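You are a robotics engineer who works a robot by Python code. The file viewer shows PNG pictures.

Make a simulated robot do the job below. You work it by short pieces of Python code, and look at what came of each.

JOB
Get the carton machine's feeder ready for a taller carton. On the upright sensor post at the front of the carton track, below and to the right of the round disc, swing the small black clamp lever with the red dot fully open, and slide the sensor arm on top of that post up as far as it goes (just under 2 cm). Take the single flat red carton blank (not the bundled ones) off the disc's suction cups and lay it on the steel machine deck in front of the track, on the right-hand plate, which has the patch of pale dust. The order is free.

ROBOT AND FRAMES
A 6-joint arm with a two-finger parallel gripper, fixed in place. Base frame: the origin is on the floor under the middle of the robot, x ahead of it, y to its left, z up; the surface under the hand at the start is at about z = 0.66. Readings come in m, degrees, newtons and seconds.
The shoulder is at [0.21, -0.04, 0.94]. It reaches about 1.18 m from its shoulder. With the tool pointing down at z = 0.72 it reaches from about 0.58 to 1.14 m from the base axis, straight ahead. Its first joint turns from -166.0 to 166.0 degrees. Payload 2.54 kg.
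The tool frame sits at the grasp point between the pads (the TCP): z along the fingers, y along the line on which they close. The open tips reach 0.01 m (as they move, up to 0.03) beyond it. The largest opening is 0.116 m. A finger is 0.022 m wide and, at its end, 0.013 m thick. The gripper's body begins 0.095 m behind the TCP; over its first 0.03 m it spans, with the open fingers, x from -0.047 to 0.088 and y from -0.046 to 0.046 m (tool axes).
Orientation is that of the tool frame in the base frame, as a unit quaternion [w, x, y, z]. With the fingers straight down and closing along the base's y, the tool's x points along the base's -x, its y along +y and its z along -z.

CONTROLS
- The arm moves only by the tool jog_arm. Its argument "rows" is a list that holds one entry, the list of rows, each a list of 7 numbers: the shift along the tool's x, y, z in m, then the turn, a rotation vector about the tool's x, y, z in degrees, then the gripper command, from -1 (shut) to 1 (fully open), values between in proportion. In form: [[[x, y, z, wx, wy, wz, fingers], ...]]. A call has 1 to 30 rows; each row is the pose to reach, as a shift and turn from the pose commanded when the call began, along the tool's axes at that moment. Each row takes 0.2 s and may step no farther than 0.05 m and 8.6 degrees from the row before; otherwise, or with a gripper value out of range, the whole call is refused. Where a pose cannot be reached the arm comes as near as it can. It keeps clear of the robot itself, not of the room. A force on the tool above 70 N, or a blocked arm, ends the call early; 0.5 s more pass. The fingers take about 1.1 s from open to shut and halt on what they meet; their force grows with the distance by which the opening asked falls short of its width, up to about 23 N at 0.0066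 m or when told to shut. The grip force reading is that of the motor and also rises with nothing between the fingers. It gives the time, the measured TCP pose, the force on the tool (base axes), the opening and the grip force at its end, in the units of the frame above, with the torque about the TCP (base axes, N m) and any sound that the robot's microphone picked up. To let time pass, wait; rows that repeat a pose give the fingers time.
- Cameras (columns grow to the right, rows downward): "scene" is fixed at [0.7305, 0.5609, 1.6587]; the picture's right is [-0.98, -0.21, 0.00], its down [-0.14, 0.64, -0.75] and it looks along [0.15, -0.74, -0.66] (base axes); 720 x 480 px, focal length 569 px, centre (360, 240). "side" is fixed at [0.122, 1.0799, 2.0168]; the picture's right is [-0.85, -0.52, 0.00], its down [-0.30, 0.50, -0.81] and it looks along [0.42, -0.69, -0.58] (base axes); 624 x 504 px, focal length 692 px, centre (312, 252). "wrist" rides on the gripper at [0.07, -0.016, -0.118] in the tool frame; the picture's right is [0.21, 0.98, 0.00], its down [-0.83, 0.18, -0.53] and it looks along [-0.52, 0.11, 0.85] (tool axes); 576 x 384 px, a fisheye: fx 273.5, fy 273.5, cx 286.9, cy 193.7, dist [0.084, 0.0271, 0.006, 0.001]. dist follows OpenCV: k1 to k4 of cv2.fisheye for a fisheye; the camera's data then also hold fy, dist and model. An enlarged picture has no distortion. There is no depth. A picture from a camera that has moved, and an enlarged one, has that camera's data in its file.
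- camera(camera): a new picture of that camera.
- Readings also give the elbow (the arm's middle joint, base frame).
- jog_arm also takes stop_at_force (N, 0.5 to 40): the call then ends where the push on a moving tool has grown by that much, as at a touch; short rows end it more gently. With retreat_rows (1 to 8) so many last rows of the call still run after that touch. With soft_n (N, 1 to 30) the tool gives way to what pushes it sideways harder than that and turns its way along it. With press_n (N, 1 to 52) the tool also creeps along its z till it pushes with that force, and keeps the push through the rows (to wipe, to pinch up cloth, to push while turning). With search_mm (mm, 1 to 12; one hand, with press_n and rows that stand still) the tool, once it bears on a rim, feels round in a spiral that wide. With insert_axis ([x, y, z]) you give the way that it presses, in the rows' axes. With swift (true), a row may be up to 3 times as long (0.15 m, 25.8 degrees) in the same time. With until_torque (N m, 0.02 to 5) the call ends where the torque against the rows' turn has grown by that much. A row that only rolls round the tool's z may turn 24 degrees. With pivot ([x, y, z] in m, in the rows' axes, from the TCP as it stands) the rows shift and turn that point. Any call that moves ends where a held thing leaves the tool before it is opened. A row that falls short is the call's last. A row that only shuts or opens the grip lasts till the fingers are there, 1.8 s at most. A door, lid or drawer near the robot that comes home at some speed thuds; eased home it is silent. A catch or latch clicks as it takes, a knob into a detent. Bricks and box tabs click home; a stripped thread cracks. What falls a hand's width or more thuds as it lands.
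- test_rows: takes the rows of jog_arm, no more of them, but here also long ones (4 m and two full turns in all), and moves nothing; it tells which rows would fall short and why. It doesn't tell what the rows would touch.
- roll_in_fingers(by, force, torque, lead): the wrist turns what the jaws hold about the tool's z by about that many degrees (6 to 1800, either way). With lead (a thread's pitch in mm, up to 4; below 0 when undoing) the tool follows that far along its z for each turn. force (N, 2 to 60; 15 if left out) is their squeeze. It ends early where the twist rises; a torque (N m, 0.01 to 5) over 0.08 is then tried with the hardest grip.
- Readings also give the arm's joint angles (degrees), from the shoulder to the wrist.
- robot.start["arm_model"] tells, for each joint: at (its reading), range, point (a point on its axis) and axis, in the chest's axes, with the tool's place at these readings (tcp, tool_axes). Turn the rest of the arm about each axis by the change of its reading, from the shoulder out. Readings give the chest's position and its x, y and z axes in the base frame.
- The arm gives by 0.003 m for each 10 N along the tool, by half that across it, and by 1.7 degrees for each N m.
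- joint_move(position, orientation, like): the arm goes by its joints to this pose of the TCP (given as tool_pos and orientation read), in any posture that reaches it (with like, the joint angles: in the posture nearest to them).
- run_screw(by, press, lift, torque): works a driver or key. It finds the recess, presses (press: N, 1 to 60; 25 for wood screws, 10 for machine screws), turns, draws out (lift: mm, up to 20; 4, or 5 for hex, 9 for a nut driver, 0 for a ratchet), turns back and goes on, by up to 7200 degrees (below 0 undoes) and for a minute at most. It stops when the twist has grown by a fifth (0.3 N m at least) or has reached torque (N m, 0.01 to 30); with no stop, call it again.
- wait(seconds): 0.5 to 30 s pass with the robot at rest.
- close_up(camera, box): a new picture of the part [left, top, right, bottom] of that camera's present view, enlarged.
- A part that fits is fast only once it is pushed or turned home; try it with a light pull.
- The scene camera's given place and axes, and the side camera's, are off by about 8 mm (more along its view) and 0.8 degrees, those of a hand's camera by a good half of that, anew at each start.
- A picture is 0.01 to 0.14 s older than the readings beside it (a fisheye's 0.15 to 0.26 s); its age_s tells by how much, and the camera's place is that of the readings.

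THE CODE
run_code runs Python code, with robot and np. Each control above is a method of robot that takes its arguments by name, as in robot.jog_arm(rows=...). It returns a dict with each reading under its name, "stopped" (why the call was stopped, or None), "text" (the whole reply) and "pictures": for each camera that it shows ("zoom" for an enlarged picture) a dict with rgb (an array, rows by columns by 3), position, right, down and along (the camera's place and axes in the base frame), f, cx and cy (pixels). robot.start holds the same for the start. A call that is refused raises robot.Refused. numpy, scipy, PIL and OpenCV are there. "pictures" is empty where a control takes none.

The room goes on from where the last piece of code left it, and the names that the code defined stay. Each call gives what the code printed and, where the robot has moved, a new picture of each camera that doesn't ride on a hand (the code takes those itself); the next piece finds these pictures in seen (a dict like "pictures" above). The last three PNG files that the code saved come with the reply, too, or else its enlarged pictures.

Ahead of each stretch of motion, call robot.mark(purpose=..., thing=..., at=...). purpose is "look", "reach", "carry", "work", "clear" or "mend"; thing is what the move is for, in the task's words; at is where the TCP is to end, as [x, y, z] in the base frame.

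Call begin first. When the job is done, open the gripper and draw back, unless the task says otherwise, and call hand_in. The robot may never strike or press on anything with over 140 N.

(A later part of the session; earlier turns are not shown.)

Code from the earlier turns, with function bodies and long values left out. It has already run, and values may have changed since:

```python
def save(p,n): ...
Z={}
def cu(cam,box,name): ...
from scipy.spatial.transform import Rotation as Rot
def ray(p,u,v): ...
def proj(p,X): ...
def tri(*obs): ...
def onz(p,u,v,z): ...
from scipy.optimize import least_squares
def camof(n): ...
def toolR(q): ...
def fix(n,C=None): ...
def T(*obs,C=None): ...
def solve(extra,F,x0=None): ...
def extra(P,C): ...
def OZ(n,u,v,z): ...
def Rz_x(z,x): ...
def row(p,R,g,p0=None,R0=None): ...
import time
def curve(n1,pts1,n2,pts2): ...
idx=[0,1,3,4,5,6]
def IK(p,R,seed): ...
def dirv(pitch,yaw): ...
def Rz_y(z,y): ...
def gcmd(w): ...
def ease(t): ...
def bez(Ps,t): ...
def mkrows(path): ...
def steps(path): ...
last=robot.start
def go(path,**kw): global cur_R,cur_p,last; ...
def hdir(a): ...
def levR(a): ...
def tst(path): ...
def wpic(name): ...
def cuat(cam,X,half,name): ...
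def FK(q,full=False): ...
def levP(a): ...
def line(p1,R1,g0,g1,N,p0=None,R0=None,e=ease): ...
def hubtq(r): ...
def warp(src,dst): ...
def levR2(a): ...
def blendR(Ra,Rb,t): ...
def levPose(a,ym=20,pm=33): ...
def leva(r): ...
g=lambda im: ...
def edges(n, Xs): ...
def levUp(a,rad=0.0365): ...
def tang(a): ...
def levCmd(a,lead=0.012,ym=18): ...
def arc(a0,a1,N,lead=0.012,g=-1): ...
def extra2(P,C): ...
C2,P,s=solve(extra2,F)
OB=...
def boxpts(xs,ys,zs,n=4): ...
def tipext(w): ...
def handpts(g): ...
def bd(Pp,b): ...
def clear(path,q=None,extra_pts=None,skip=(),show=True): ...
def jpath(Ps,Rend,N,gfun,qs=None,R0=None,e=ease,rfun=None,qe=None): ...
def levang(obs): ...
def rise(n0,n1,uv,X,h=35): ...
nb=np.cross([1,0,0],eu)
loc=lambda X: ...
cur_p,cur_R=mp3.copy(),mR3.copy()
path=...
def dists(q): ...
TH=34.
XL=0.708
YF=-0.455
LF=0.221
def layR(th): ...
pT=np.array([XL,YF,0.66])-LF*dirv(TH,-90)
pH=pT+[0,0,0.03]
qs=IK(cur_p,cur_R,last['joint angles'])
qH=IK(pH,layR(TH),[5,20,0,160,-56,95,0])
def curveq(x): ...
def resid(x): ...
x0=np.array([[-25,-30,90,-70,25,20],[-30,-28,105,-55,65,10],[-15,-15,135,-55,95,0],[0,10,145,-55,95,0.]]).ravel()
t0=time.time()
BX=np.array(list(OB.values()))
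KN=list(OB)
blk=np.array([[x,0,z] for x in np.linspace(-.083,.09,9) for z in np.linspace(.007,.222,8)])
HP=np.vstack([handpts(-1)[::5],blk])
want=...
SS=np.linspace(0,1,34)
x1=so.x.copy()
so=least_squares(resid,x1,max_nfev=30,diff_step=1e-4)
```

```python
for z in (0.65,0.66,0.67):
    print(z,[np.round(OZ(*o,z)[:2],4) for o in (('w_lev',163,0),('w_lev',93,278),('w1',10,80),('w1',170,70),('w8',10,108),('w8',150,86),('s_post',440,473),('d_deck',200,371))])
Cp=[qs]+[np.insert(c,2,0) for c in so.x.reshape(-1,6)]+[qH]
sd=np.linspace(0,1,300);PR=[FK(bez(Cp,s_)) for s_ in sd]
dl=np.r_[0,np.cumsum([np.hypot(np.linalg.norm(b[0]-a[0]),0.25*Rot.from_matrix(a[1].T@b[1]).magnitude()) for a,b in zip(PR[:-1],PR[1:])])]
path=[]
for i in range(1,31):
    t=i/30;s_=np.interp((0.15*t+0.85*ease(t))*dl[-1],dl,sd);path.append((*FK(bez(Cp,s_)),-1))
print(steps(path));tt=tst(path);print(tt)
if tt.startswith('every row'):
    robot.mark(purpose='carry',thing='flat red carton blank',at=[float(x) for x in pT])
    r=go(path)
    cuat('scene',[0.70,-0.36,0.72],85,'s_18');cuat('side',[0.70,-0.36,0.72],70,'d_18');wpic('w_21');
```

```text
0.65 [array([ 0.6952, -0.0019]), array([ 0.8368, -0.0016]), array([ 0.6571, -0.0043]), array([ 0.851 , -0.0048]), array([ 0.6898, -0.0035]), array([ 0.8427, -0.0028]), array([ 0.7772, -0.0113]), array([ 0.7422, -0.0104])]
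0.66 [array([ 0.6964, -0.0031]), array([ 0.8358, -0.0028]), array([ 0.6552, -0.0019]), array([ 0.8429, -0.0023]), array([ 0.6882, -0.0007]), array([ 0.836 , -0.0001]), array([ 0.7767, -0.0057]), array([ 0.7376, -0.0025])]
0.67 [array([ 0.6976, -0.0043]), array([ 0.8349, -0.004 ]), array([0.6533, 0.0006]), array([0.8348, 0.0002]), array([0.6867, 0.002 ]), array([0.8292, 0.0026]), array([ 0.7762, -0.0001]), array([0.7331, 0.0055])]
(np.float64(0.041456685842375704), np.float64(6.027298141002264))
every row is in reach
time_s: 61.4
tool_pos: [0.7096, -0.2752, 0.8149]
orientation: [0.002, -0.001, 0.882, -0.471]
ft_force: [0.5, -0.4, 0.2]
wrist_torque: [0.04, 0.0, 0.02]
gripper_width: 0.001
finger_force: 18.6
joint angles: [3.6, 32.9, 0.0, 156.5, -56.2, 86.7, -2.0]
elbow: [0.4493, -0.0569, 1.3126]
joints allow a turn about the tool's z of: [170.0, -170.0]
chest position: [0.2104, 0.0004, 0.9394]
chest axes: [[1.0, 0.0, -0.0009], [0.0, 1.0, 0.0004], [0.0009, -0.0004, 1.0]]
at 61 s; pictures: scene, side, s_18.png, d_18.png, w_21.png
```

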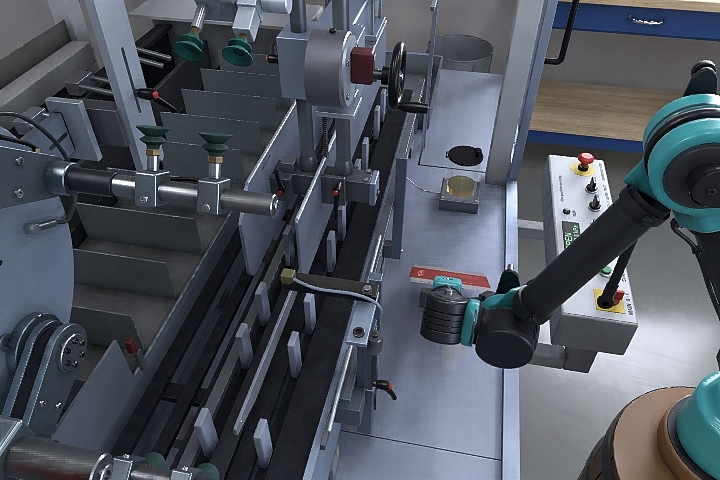

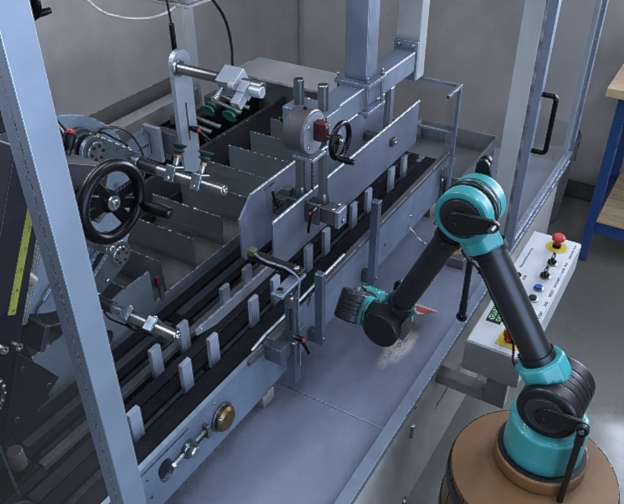

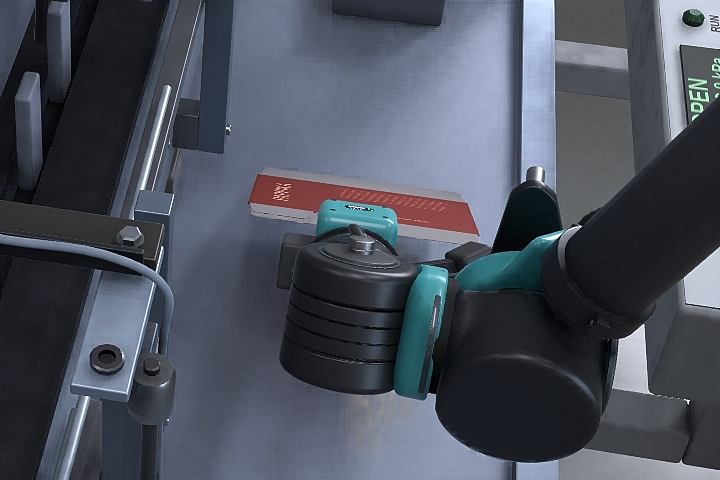

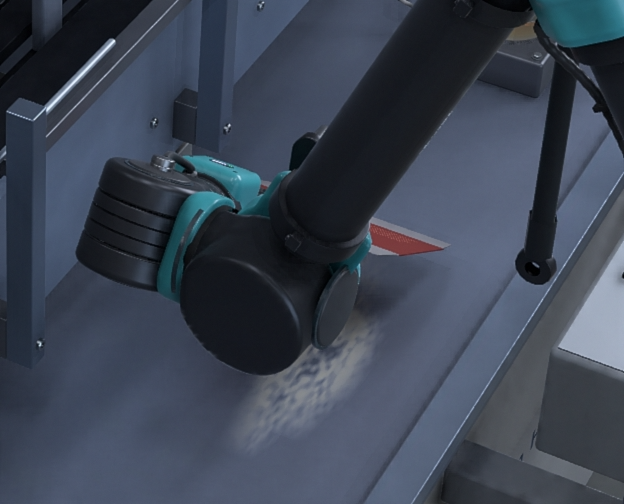

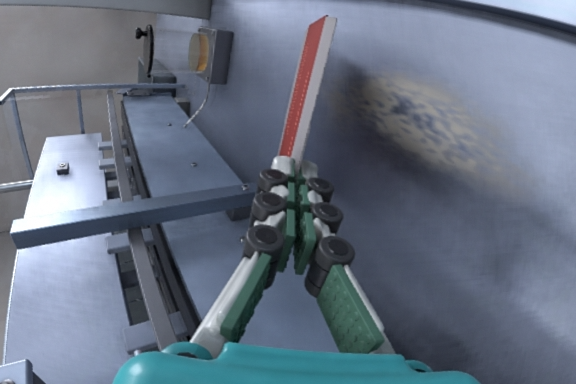

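```python
mp4,mR4=np.array(last['tool_pos']),toolR(last['orientation'])
print('rod eye',*T(('scene',605,302),('d_18',534,268)))
print('fin',*T(('s_18',535,172),('d_18',312,135)))
for nm,X in (('far+x',[.085,0,.221]),('far-x',[-.078,0,.221]),('redfar+',[.086,0,.176]),('redfar-',[-.082,0,.176]),('rednear+',[.086,0,.047]),('near+',[.089,0,.007])):
    W_=mp4+mR4@X;print(nm,W_,proj(fix('s_18'),W_),proj(fix('d_18'),W_),proj(fix('w_21'),W_))
cuat('wrist',mp4+mR4@[.06,0,.09],70,'w_22');cuat('scene',mp4+mR4@[0,0,.15],32,'s_19');
# poses with the lower fingertip near the deck
def tip2tcp(tip,ph,w): R=layR(ph);return np.array(tip)-R@[0,w/2,tipext(w)],R
for ph in (38,42,45,48,52):
    for w in (0.03,0.05):
        p,R=tip2tcp([0.708,-0.255,0.66+0.004+0.013*np.cos(np.radians(ph))],ph,w);q=IK(p,R,qH);print(ph,w,p,np.round(q[idx],1),np.round(FK(q,True)[2][[1,3]],3).tolist())
```

```text
rod eye [ 0.4572 -0.1282  0.9845] [0.0007 0.0007]
fin [ 0.616  -0.1327  1.0269] [0.0029 0.0029]
far+x [ 0.6256 -0.4592  0.6918] [454.0671 194.4881] [444.5741 245.1711] [305.7311  35.0094]
far-x [ 0.7886 -0.4586  0.6922] [266.1042 167.5077] [265.4925 181.1188] [277.1846 158.1454]
redfar+ [ 0.6244 -0.4218  0.7168] [458.086  204.4663] [430.9012 247.4057] [308.721   33.6012]
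redfar- [ 0.7924 -0.4212  0.7172] [258.1041 175.5977] [243.3295 180.0744] [275.3545 175.959 ]
rednear+ [ 0.6238 -0.3146  0.7885] [467.3921 236.5382] [384.9202 253.0828] [324.8528  30.4802]
near+ [ 0.6206 -0.2813  0.8108] [474.8371 248.4995] [373.2024 256.3413] [338.0589  21.7484]
38 0.03 [ 0.708  -0.2406  0.7045] [  0.9  46.9 169.5 -52.   89.3  -0.5] [[0.535, -0.045, 1.244], [0.707, -0.048, 0.856]]
38 0.05 [ 0.708  -0.2478  0.7116] [  1.7  45.8 168.7 -52.   88.7  -1. ] [[0.529, -0.05, 1.25], [0.707, -0.055, 0.863]]
42 0.03 [ 0.708  -0.2427  0.7049] [  2.4  44.9 167.9 -48.   88.2  -1.6] [[0.524, -0.054, 1.255], [0.707, -0.061, 0.869]]
42 0.05 [ 0.708  -0.2504  0.7114] [  3.3  43.9 167.  -48.   87.6  -2.2] [[0.518, -0.058, 1.26], [0.707, -0.069, 0.875]]
45 0.03 [ 0.708  -0.2444  0.705 ] [  3.6  43.5 166.6 -44.9  87.5  -2.5] [[0.516, -0.06, 1.262], [0.707, -0.072, 0.878]]
45 0.05 [ 0.708  -0.2524  0.7111] [  4.5  42.6 165.8 -44.9  86.8  -3.2] [[0.51, -0.064, 1.267], [0.707, -0.08, 0.884]]
48 0.03 [ 0.708  -0.2461  0.705 ] [  4.8  42.2 165.4 -41.9  86.7  -3.6] [[0.508, -0.066, 1.269], [0.707, -0.083, 0.887]]
48 0.05 [ 0.708  -0.2544  0.7107] [  5.8  41.4 164.6 -41.9  86.1  -4.3] [[0.503, -0.07, 1.274], [0.707, -0.091, 0.893]]
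52 0.03 [ 0.708  -0.2484  0.7049] [  6.6  40.7 163.8 -37.8  85.9  -5.2] [[0.498, -0.074, 1.277], [0.707, -0.098, 0.898]]
52 0.05 [ 0.708  -0.2571  0.71  ] [  7.6  40.  163.  -37.8  85.3  -6. ] [[0.493, -0.078, 1.281], [0.707, -0.107, 0.903]]
at 61 s; pictures: w_22.png, s_19.png
```

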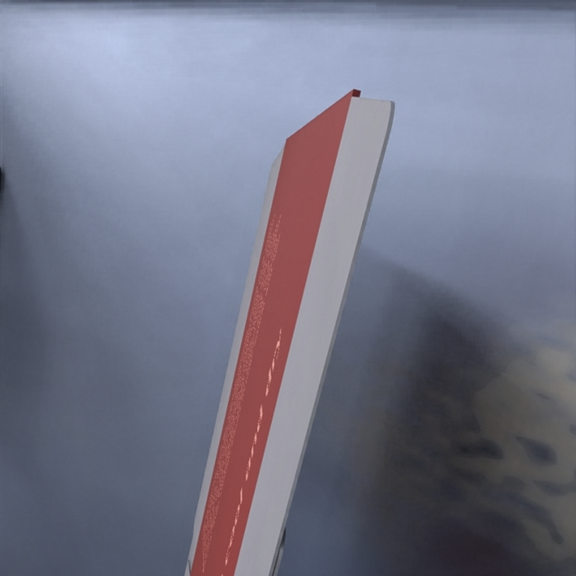

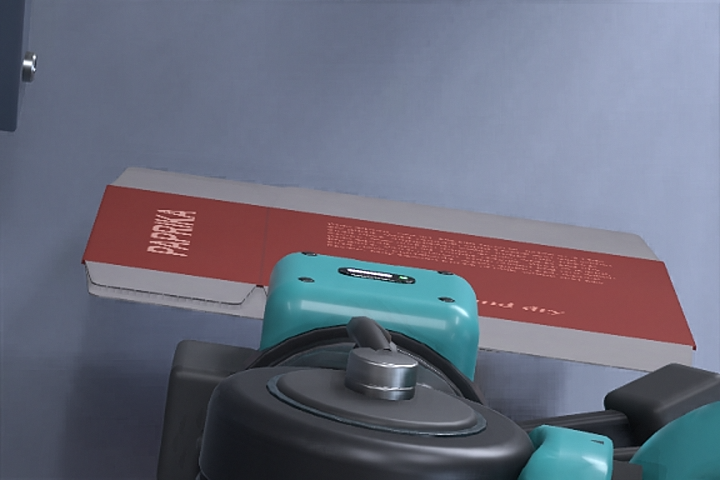

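```python
cur_p,cur_R=mp4.copy(),mR4.copy()
ZD=0.659
farH=mp4+mR4@[0,0.0008,0.221];dz=farH[2]-ZD;print(dz)
Far=farH-[0,0,dz];pT=mp4-[0,0,dz];W_O=0.032;LB=0.214
path=line(pT,mR4,-1,-1,5)+[(pT,mR4,gcmd(W_O))]
def lowpose(th,ph,d,w=W_O):
    N_=Far+LB*np.array([0,np.cos(np.radians(th)),np.sin(np.radians(th))]);return tip2tcp(N_+d*dirv(ph,-90),ph,w)
th0=TH-np.degrees(W_O/2/0.2);pa,Ra=lowpose(th0,TH,0.0235);dp=pT-pa;print(th0,dp)
for i in range(1,13):
    s_=ease(i/12);p,R=lowpose(th0+(6.6-th0)*s_,TH+(50-TH)*s_,0.0235+(0.015-0.0235)*s_);path.append((p+dp*(1-s_),R,gcmd(W_O)))
pe,Re=path[-1][:2];print('outer tip corner z',(pe+Re@[0,W_O/2+.013,.03])[2],'inner',pe+Re@[0,W_O/2,.03])
out=[(pe+[0,a,b],Re,gcmd(W_O)) for a,b in ((.01,0),(.025,.002),(.035,.02))]
print(steps(path));tt=tst(path+out);print(tt);clear(path[4::3],skip=('deck',))
if tt.startswith('every row'):
    robot.mark(purpose='carry',thing='flat red carton blank',at=[float(x) for x in pe])
    r=go(path)
    cuat('scene',[0.70,-0.33,0.68],75,'s_20');wpic('w_23');cuat('wrist',pe+Re@[0,0.01,0.03],60,'w_24');
```

```text
0.032313216639827114
29.416337638953415 [-0.001   0.0005  0.0017]
outer tip corner z 0.6636475053736813 inner [ 0.7106 -0.2556  0.672 ]
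(np.float64(0.010221405942282678), np.float64(1.9814814814814865))
every row is in reach
1 [ 0.71  -0.275  0.783] [  4.  37. 161. -56.  87.  -2.] [('lever', 0.058), ('post2', 0.066), ('post', 0.066)]
2 [ 0.71  -0.272  0.777] [  4.  38. 161. -55.  87.  -2.] [('lever', 0.057), ('post2', 0.065), ('post', 0.066)]
3 [ 0.71  -0.261  0.755] [  4.  39. 162. -50.  87.  -2.] [('lever', 0.057), ('post2', 0.065), ('post', 0.066)]
4 [ 0.71  -0.252  0.726] [  5.  40. 163. -44.  87.  -3.] [('lever', 0.063), ('post2', 0.065), ('post', 0.072)]
5 [ 0.711 -0.249  0.707] [  6.  41. 164. -40.  86.  -4.] [('post2', 0.062), ('lever', 0.07), ('post', 0.078)]
time_s: 65.8
tool_pos: [0.7102, -0.2503, 0.704]
orientation: [0.0, 0.0, 0.939, -0.343]
ft_force: [-0.2, -0.6, -0.1]
wrist_torque: [-0.01, 0.0, 0.01]
gripper_width: 0.0323
finger_force: 0.0
joint angles: [5.8, 41.5, 0.0, 164.3, -39.9, 86.1, -4.5]
elbow: [0.504, -0.0696, 1.2726]
joints allow a turn about the tool's z of: [170.0, -160.0]
chest position: [0.2105, 0.0003, 0.9394]
chest axes: [[1.0, 0.0, -0.0009], [0.0, 1.0, 0.0005], [0.0009, -0.0005, 1.0]]
at 66 s; pictures: scene, side, s_20.png, w_23.png, w_24.png
```

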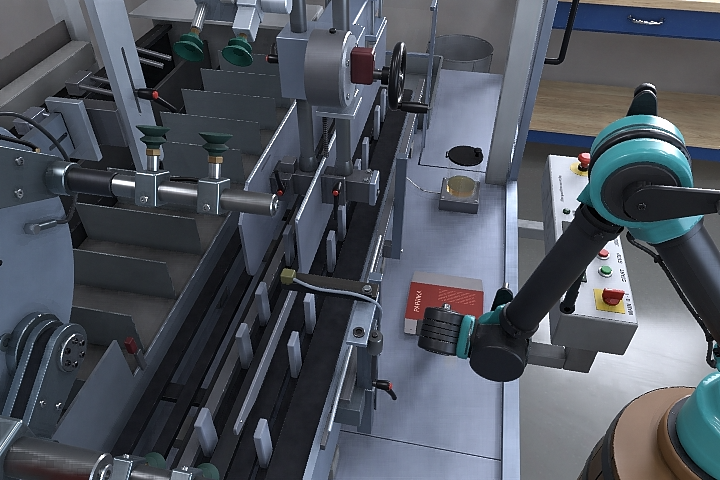

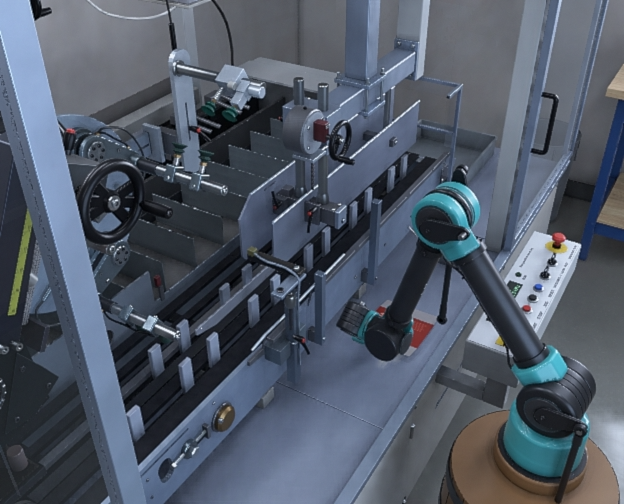

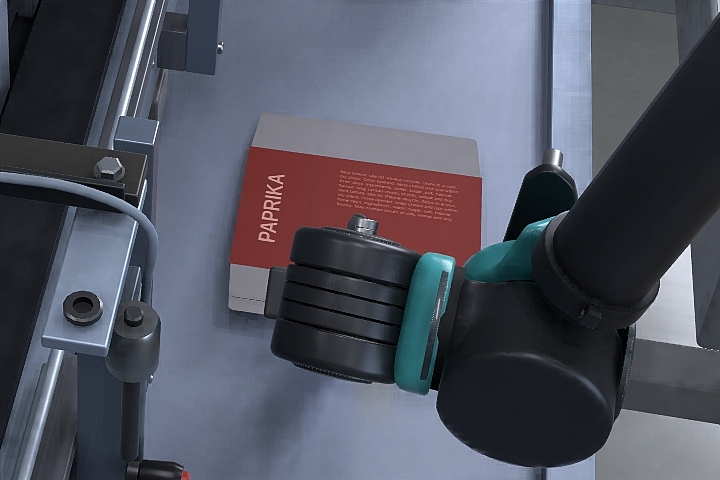

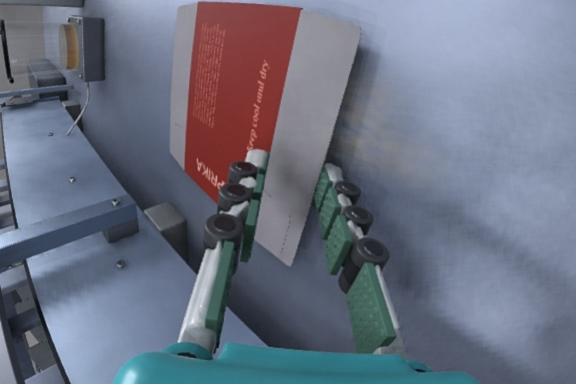

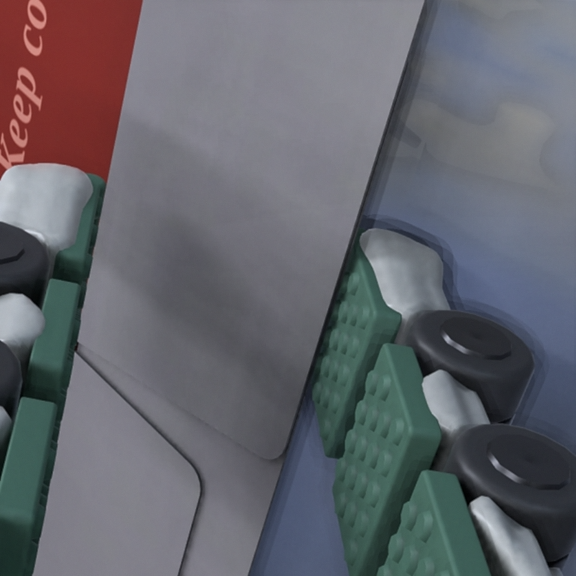

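```python
pe,Re=cur_p.copy(),cur_R.copy()
path=[(pe+[0,a,b],Re,gcmd(W_O)) for a,b in ((.003,0),(.009,0),(.016,0),(.024,.001),(.032,.005))]
s0=path[-1][0];pF=np.array([0.68,-0.18,0.90])
for i in range(1,11):
    t=i/10;s_=0.3*t+0.7*ease(t);p=bez([s0,s0+[0,0.025,0.03],pF],s_)
    path.append((p,layR(50+8*s_),gcmd(min(0.116,W_O+max(0,p[2]-pe[2]-0.01)*0.8))))
print(steps(path));tt=tst(path);print(tt);clear(path[4::2],skip=())
if tt.startswith('every row'):
    robot.mark(purpose='clear',thing='flat red carton blank',at=[float(x) for x in pF])
    r=go(path)
    cuat('scene',[0.70,-0.33,0.68],75,'s_21');wpic('w_25');cuat('side',[0.70,-0.36,0.66],60,'d_21');
```

```text
(np.float64(0.030845041992920406), np.float64(1.0688000000000015))
every row is in reach
1 [ 0.711 -0.217  0.71 ] [  2.  41. 164. -40.  89.  -2.] [('deck', 0.007), ('lever', 0.044), ('post', 0.057)]
2 [ 0.71  -0.21   0.721] [  2.  39. 162. -39.  89.  -1.] [('deck', 0.016), ('lever', 0.043), ('post', 0.056)]
3 [ 0.706 -0.2    0.75 ] [  1.  34. 158. -37.  89.  -1.] [('deck', 0.04), ('lever', 0.053), ('post', 0.057)]
4 [ 0.698 -0.19   0.8  ] [  1.  25. 150. -35.  89.  -1.] [('post', 0.063), ('plate', 0.064), ('bar', 0.068)]
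5 [ 0.688 -0.183  0.86 ] [  1.  16. 140. -33.  89.  -1.] [('cable', 0.073), ('bar', 0.073), ('plate', 0.076)]
6 [ 0.68 -0.18  0.9 ] [  1.  10. 133. -32.  89.  -1.] [('cable', 0.086), ('plate', 0.088), ('bar', 0.09)]
time_s: 69.1
tool_pos: [0.6827, -0.1816, 0.8999]
orientation: [-0.003, 0.0, 0.961, -0.276]
ft_force: [0.3, 0.2, 0.7]
wrist_torque: [0.01, -0.03, 0.01]
gripper_width: 0.1156
finger_force: 0.1
joint angles: [1.3, 10.9, 0.0, 132.9, -32.1, 89.7, -1.1]
elbow: [0.2938, -0.0434, 1.379]
joints allow a turn about the tool's z of: [170.0, -170.0]
chest position: [0.2103, 0.0005, 0.9394]
chest axes: [[1.0, 0.0, -0.0007], [0.0, 1.0, 0.0003], [0.0007, -0.0003, 1.0]]
at 69 s; pictures: scene, side, s_21.png, w_25.png, d_21.png
```

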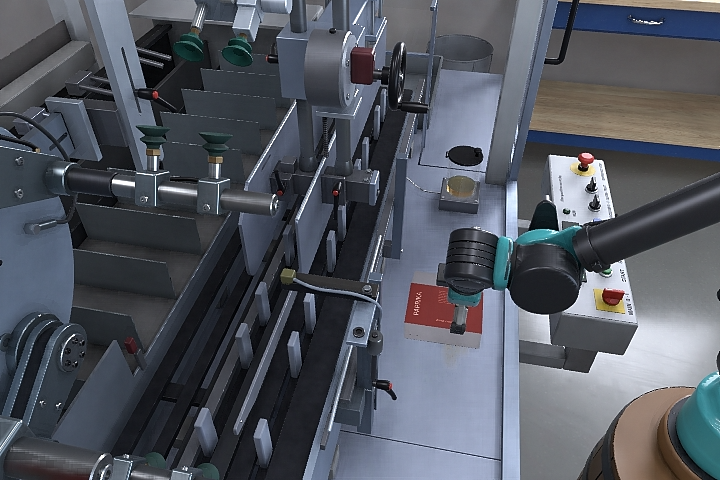

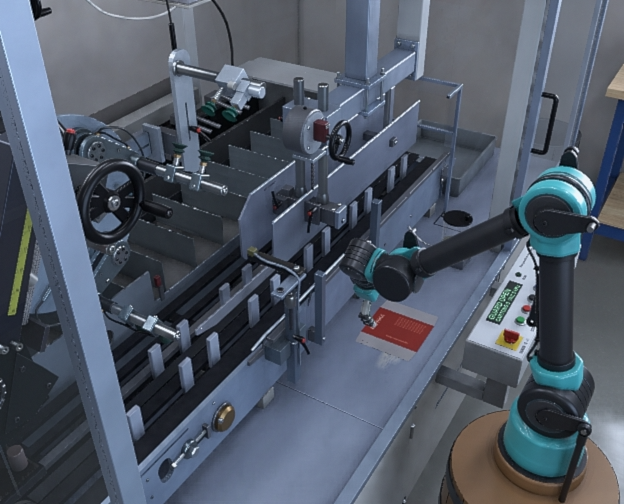

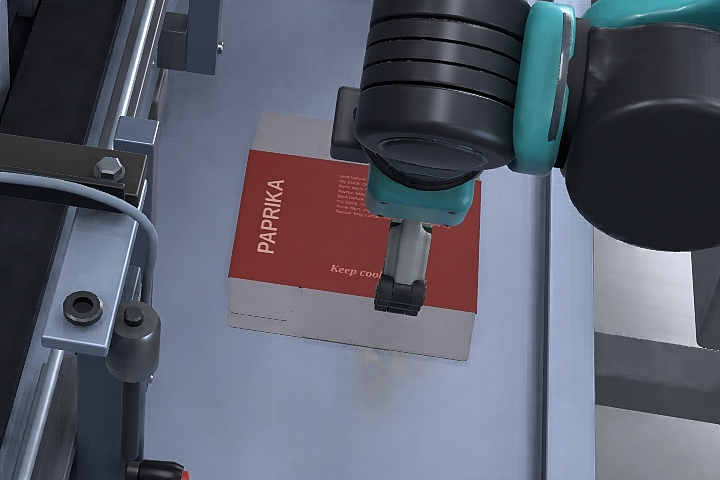

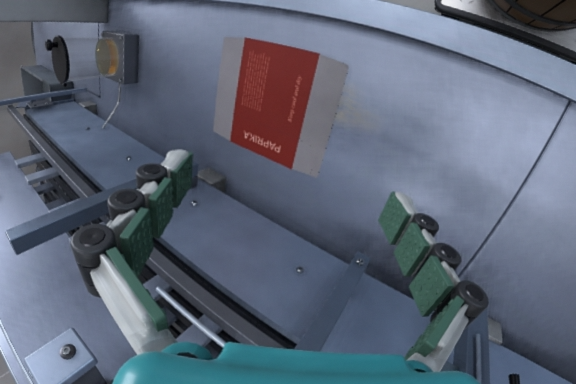

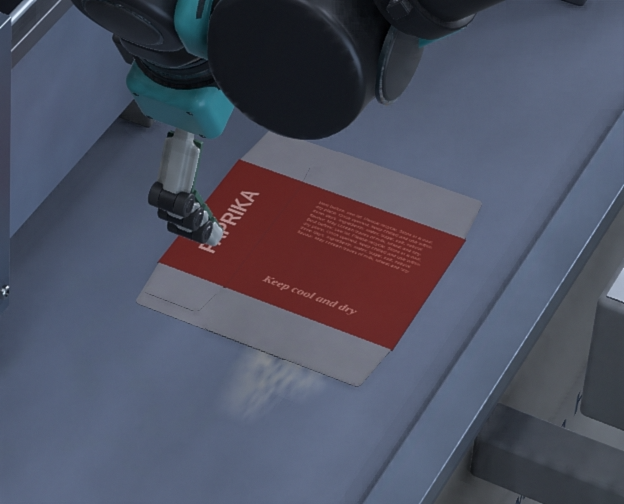

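```python
cu('scene',[275,268,395,348],'s_arm4');print('rise',rise('s_arm','s_arm4',(504,432),P['ring']))
cu('scene',[350,360,425,420],'s_22')
print('lever picture change',np.abs(np.asarray(Z['s_22']['rgb'],float)-np.asarray(Z['s_13']['rgb'],float))[150:330,270:450].mean())
print([np.round(OZ('d_21',u,v,0.66),3) for u,v in ((137,301),(360,386),(481,202))])
print(T(('s_21',228,277),('d_21',158,262)),T(('s_21',476,312),('d_21',391,350)))
cu('scene',[530,140,650,340],'s_panel');
```

```text
s_arm4 (480, 720, 3) {'position': array([0.7305, 0.5609, 1.6587]), 'right': array([-0.9786, -0.2057,  0.    ]), 'down': array([-0.1352,  0.6431, -0.7538]), 'along': array([ 0.155 , -0.7377, -0.6571]), 'f': 3411.6, 'cx': 510.0, 'cy': -168.0, 'age_s': 0.09}
rise (np.float64(0.017937388716577924), np.float32(0.9503334))
s_22 (480, 720, 3) {'position': array([0.7305, 0.5609, 1.6587]), 'right': array([-0.9786, -0.2057,  0.    ]), 'down': array([-0.1352,  0.6431, -0.7538]), 'along': array([ 0.155 , -0.7377, -0.6571]), 'f': 4548.8, 'cx': 140.0, 'cy': -960.0, 'age_s': 0.09}
lever picture change 5.24574074074074
[array([ 0.784, -0.254,  0.66 ]), array([ 0.618, -0.257,  0.66 ]), array([ 0.623, -0.473,  0.66 ])]
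(array([ 0.7905, -0.2957,  0.6601]), array([0.0004, 0.0004])) (array([ 0.6145, -0.2979,  0.6615]), array([0.0002, 0.0002]))
s_panel (480, 720, 3) {'position': array([0.7305, 0.5609, 1.6587]), 'right': array([-0.9786, -0.2057,  0.    ]), 'down': array([-0.1352,  0.6431, -0.7538]), 'along': array([ 0.155 , -0.7377, -0.6571]), 'f': 1364.6, 'cx': -144.0, 'cy': 240.0, 'age_s': 0.09}
at 69 s; pictures: s_arm4.png, s_22.png, s_panel.png
```

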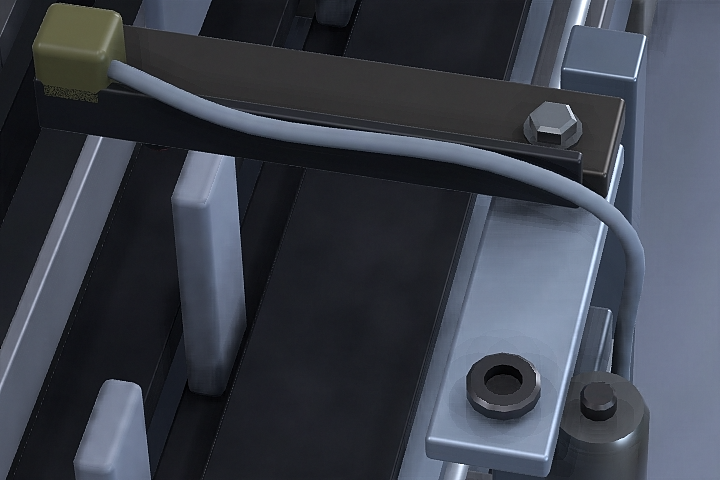

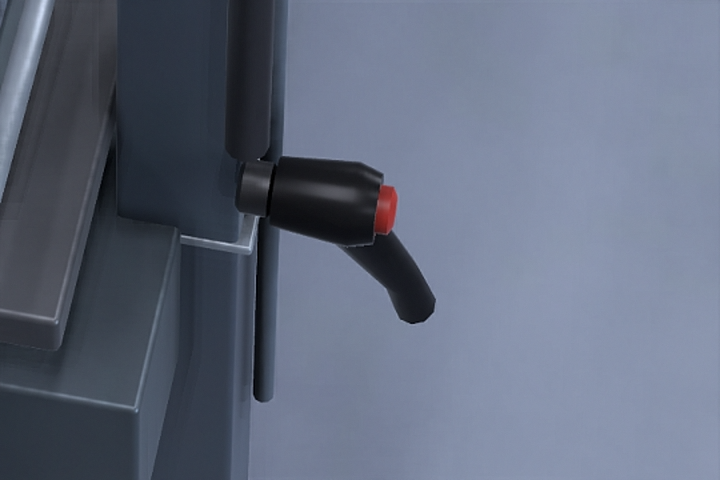

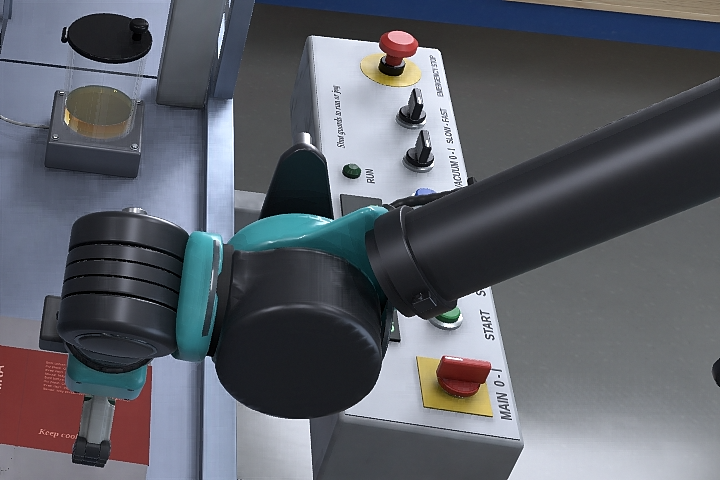

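Request:
hand_in()

```text
Handed in.
```

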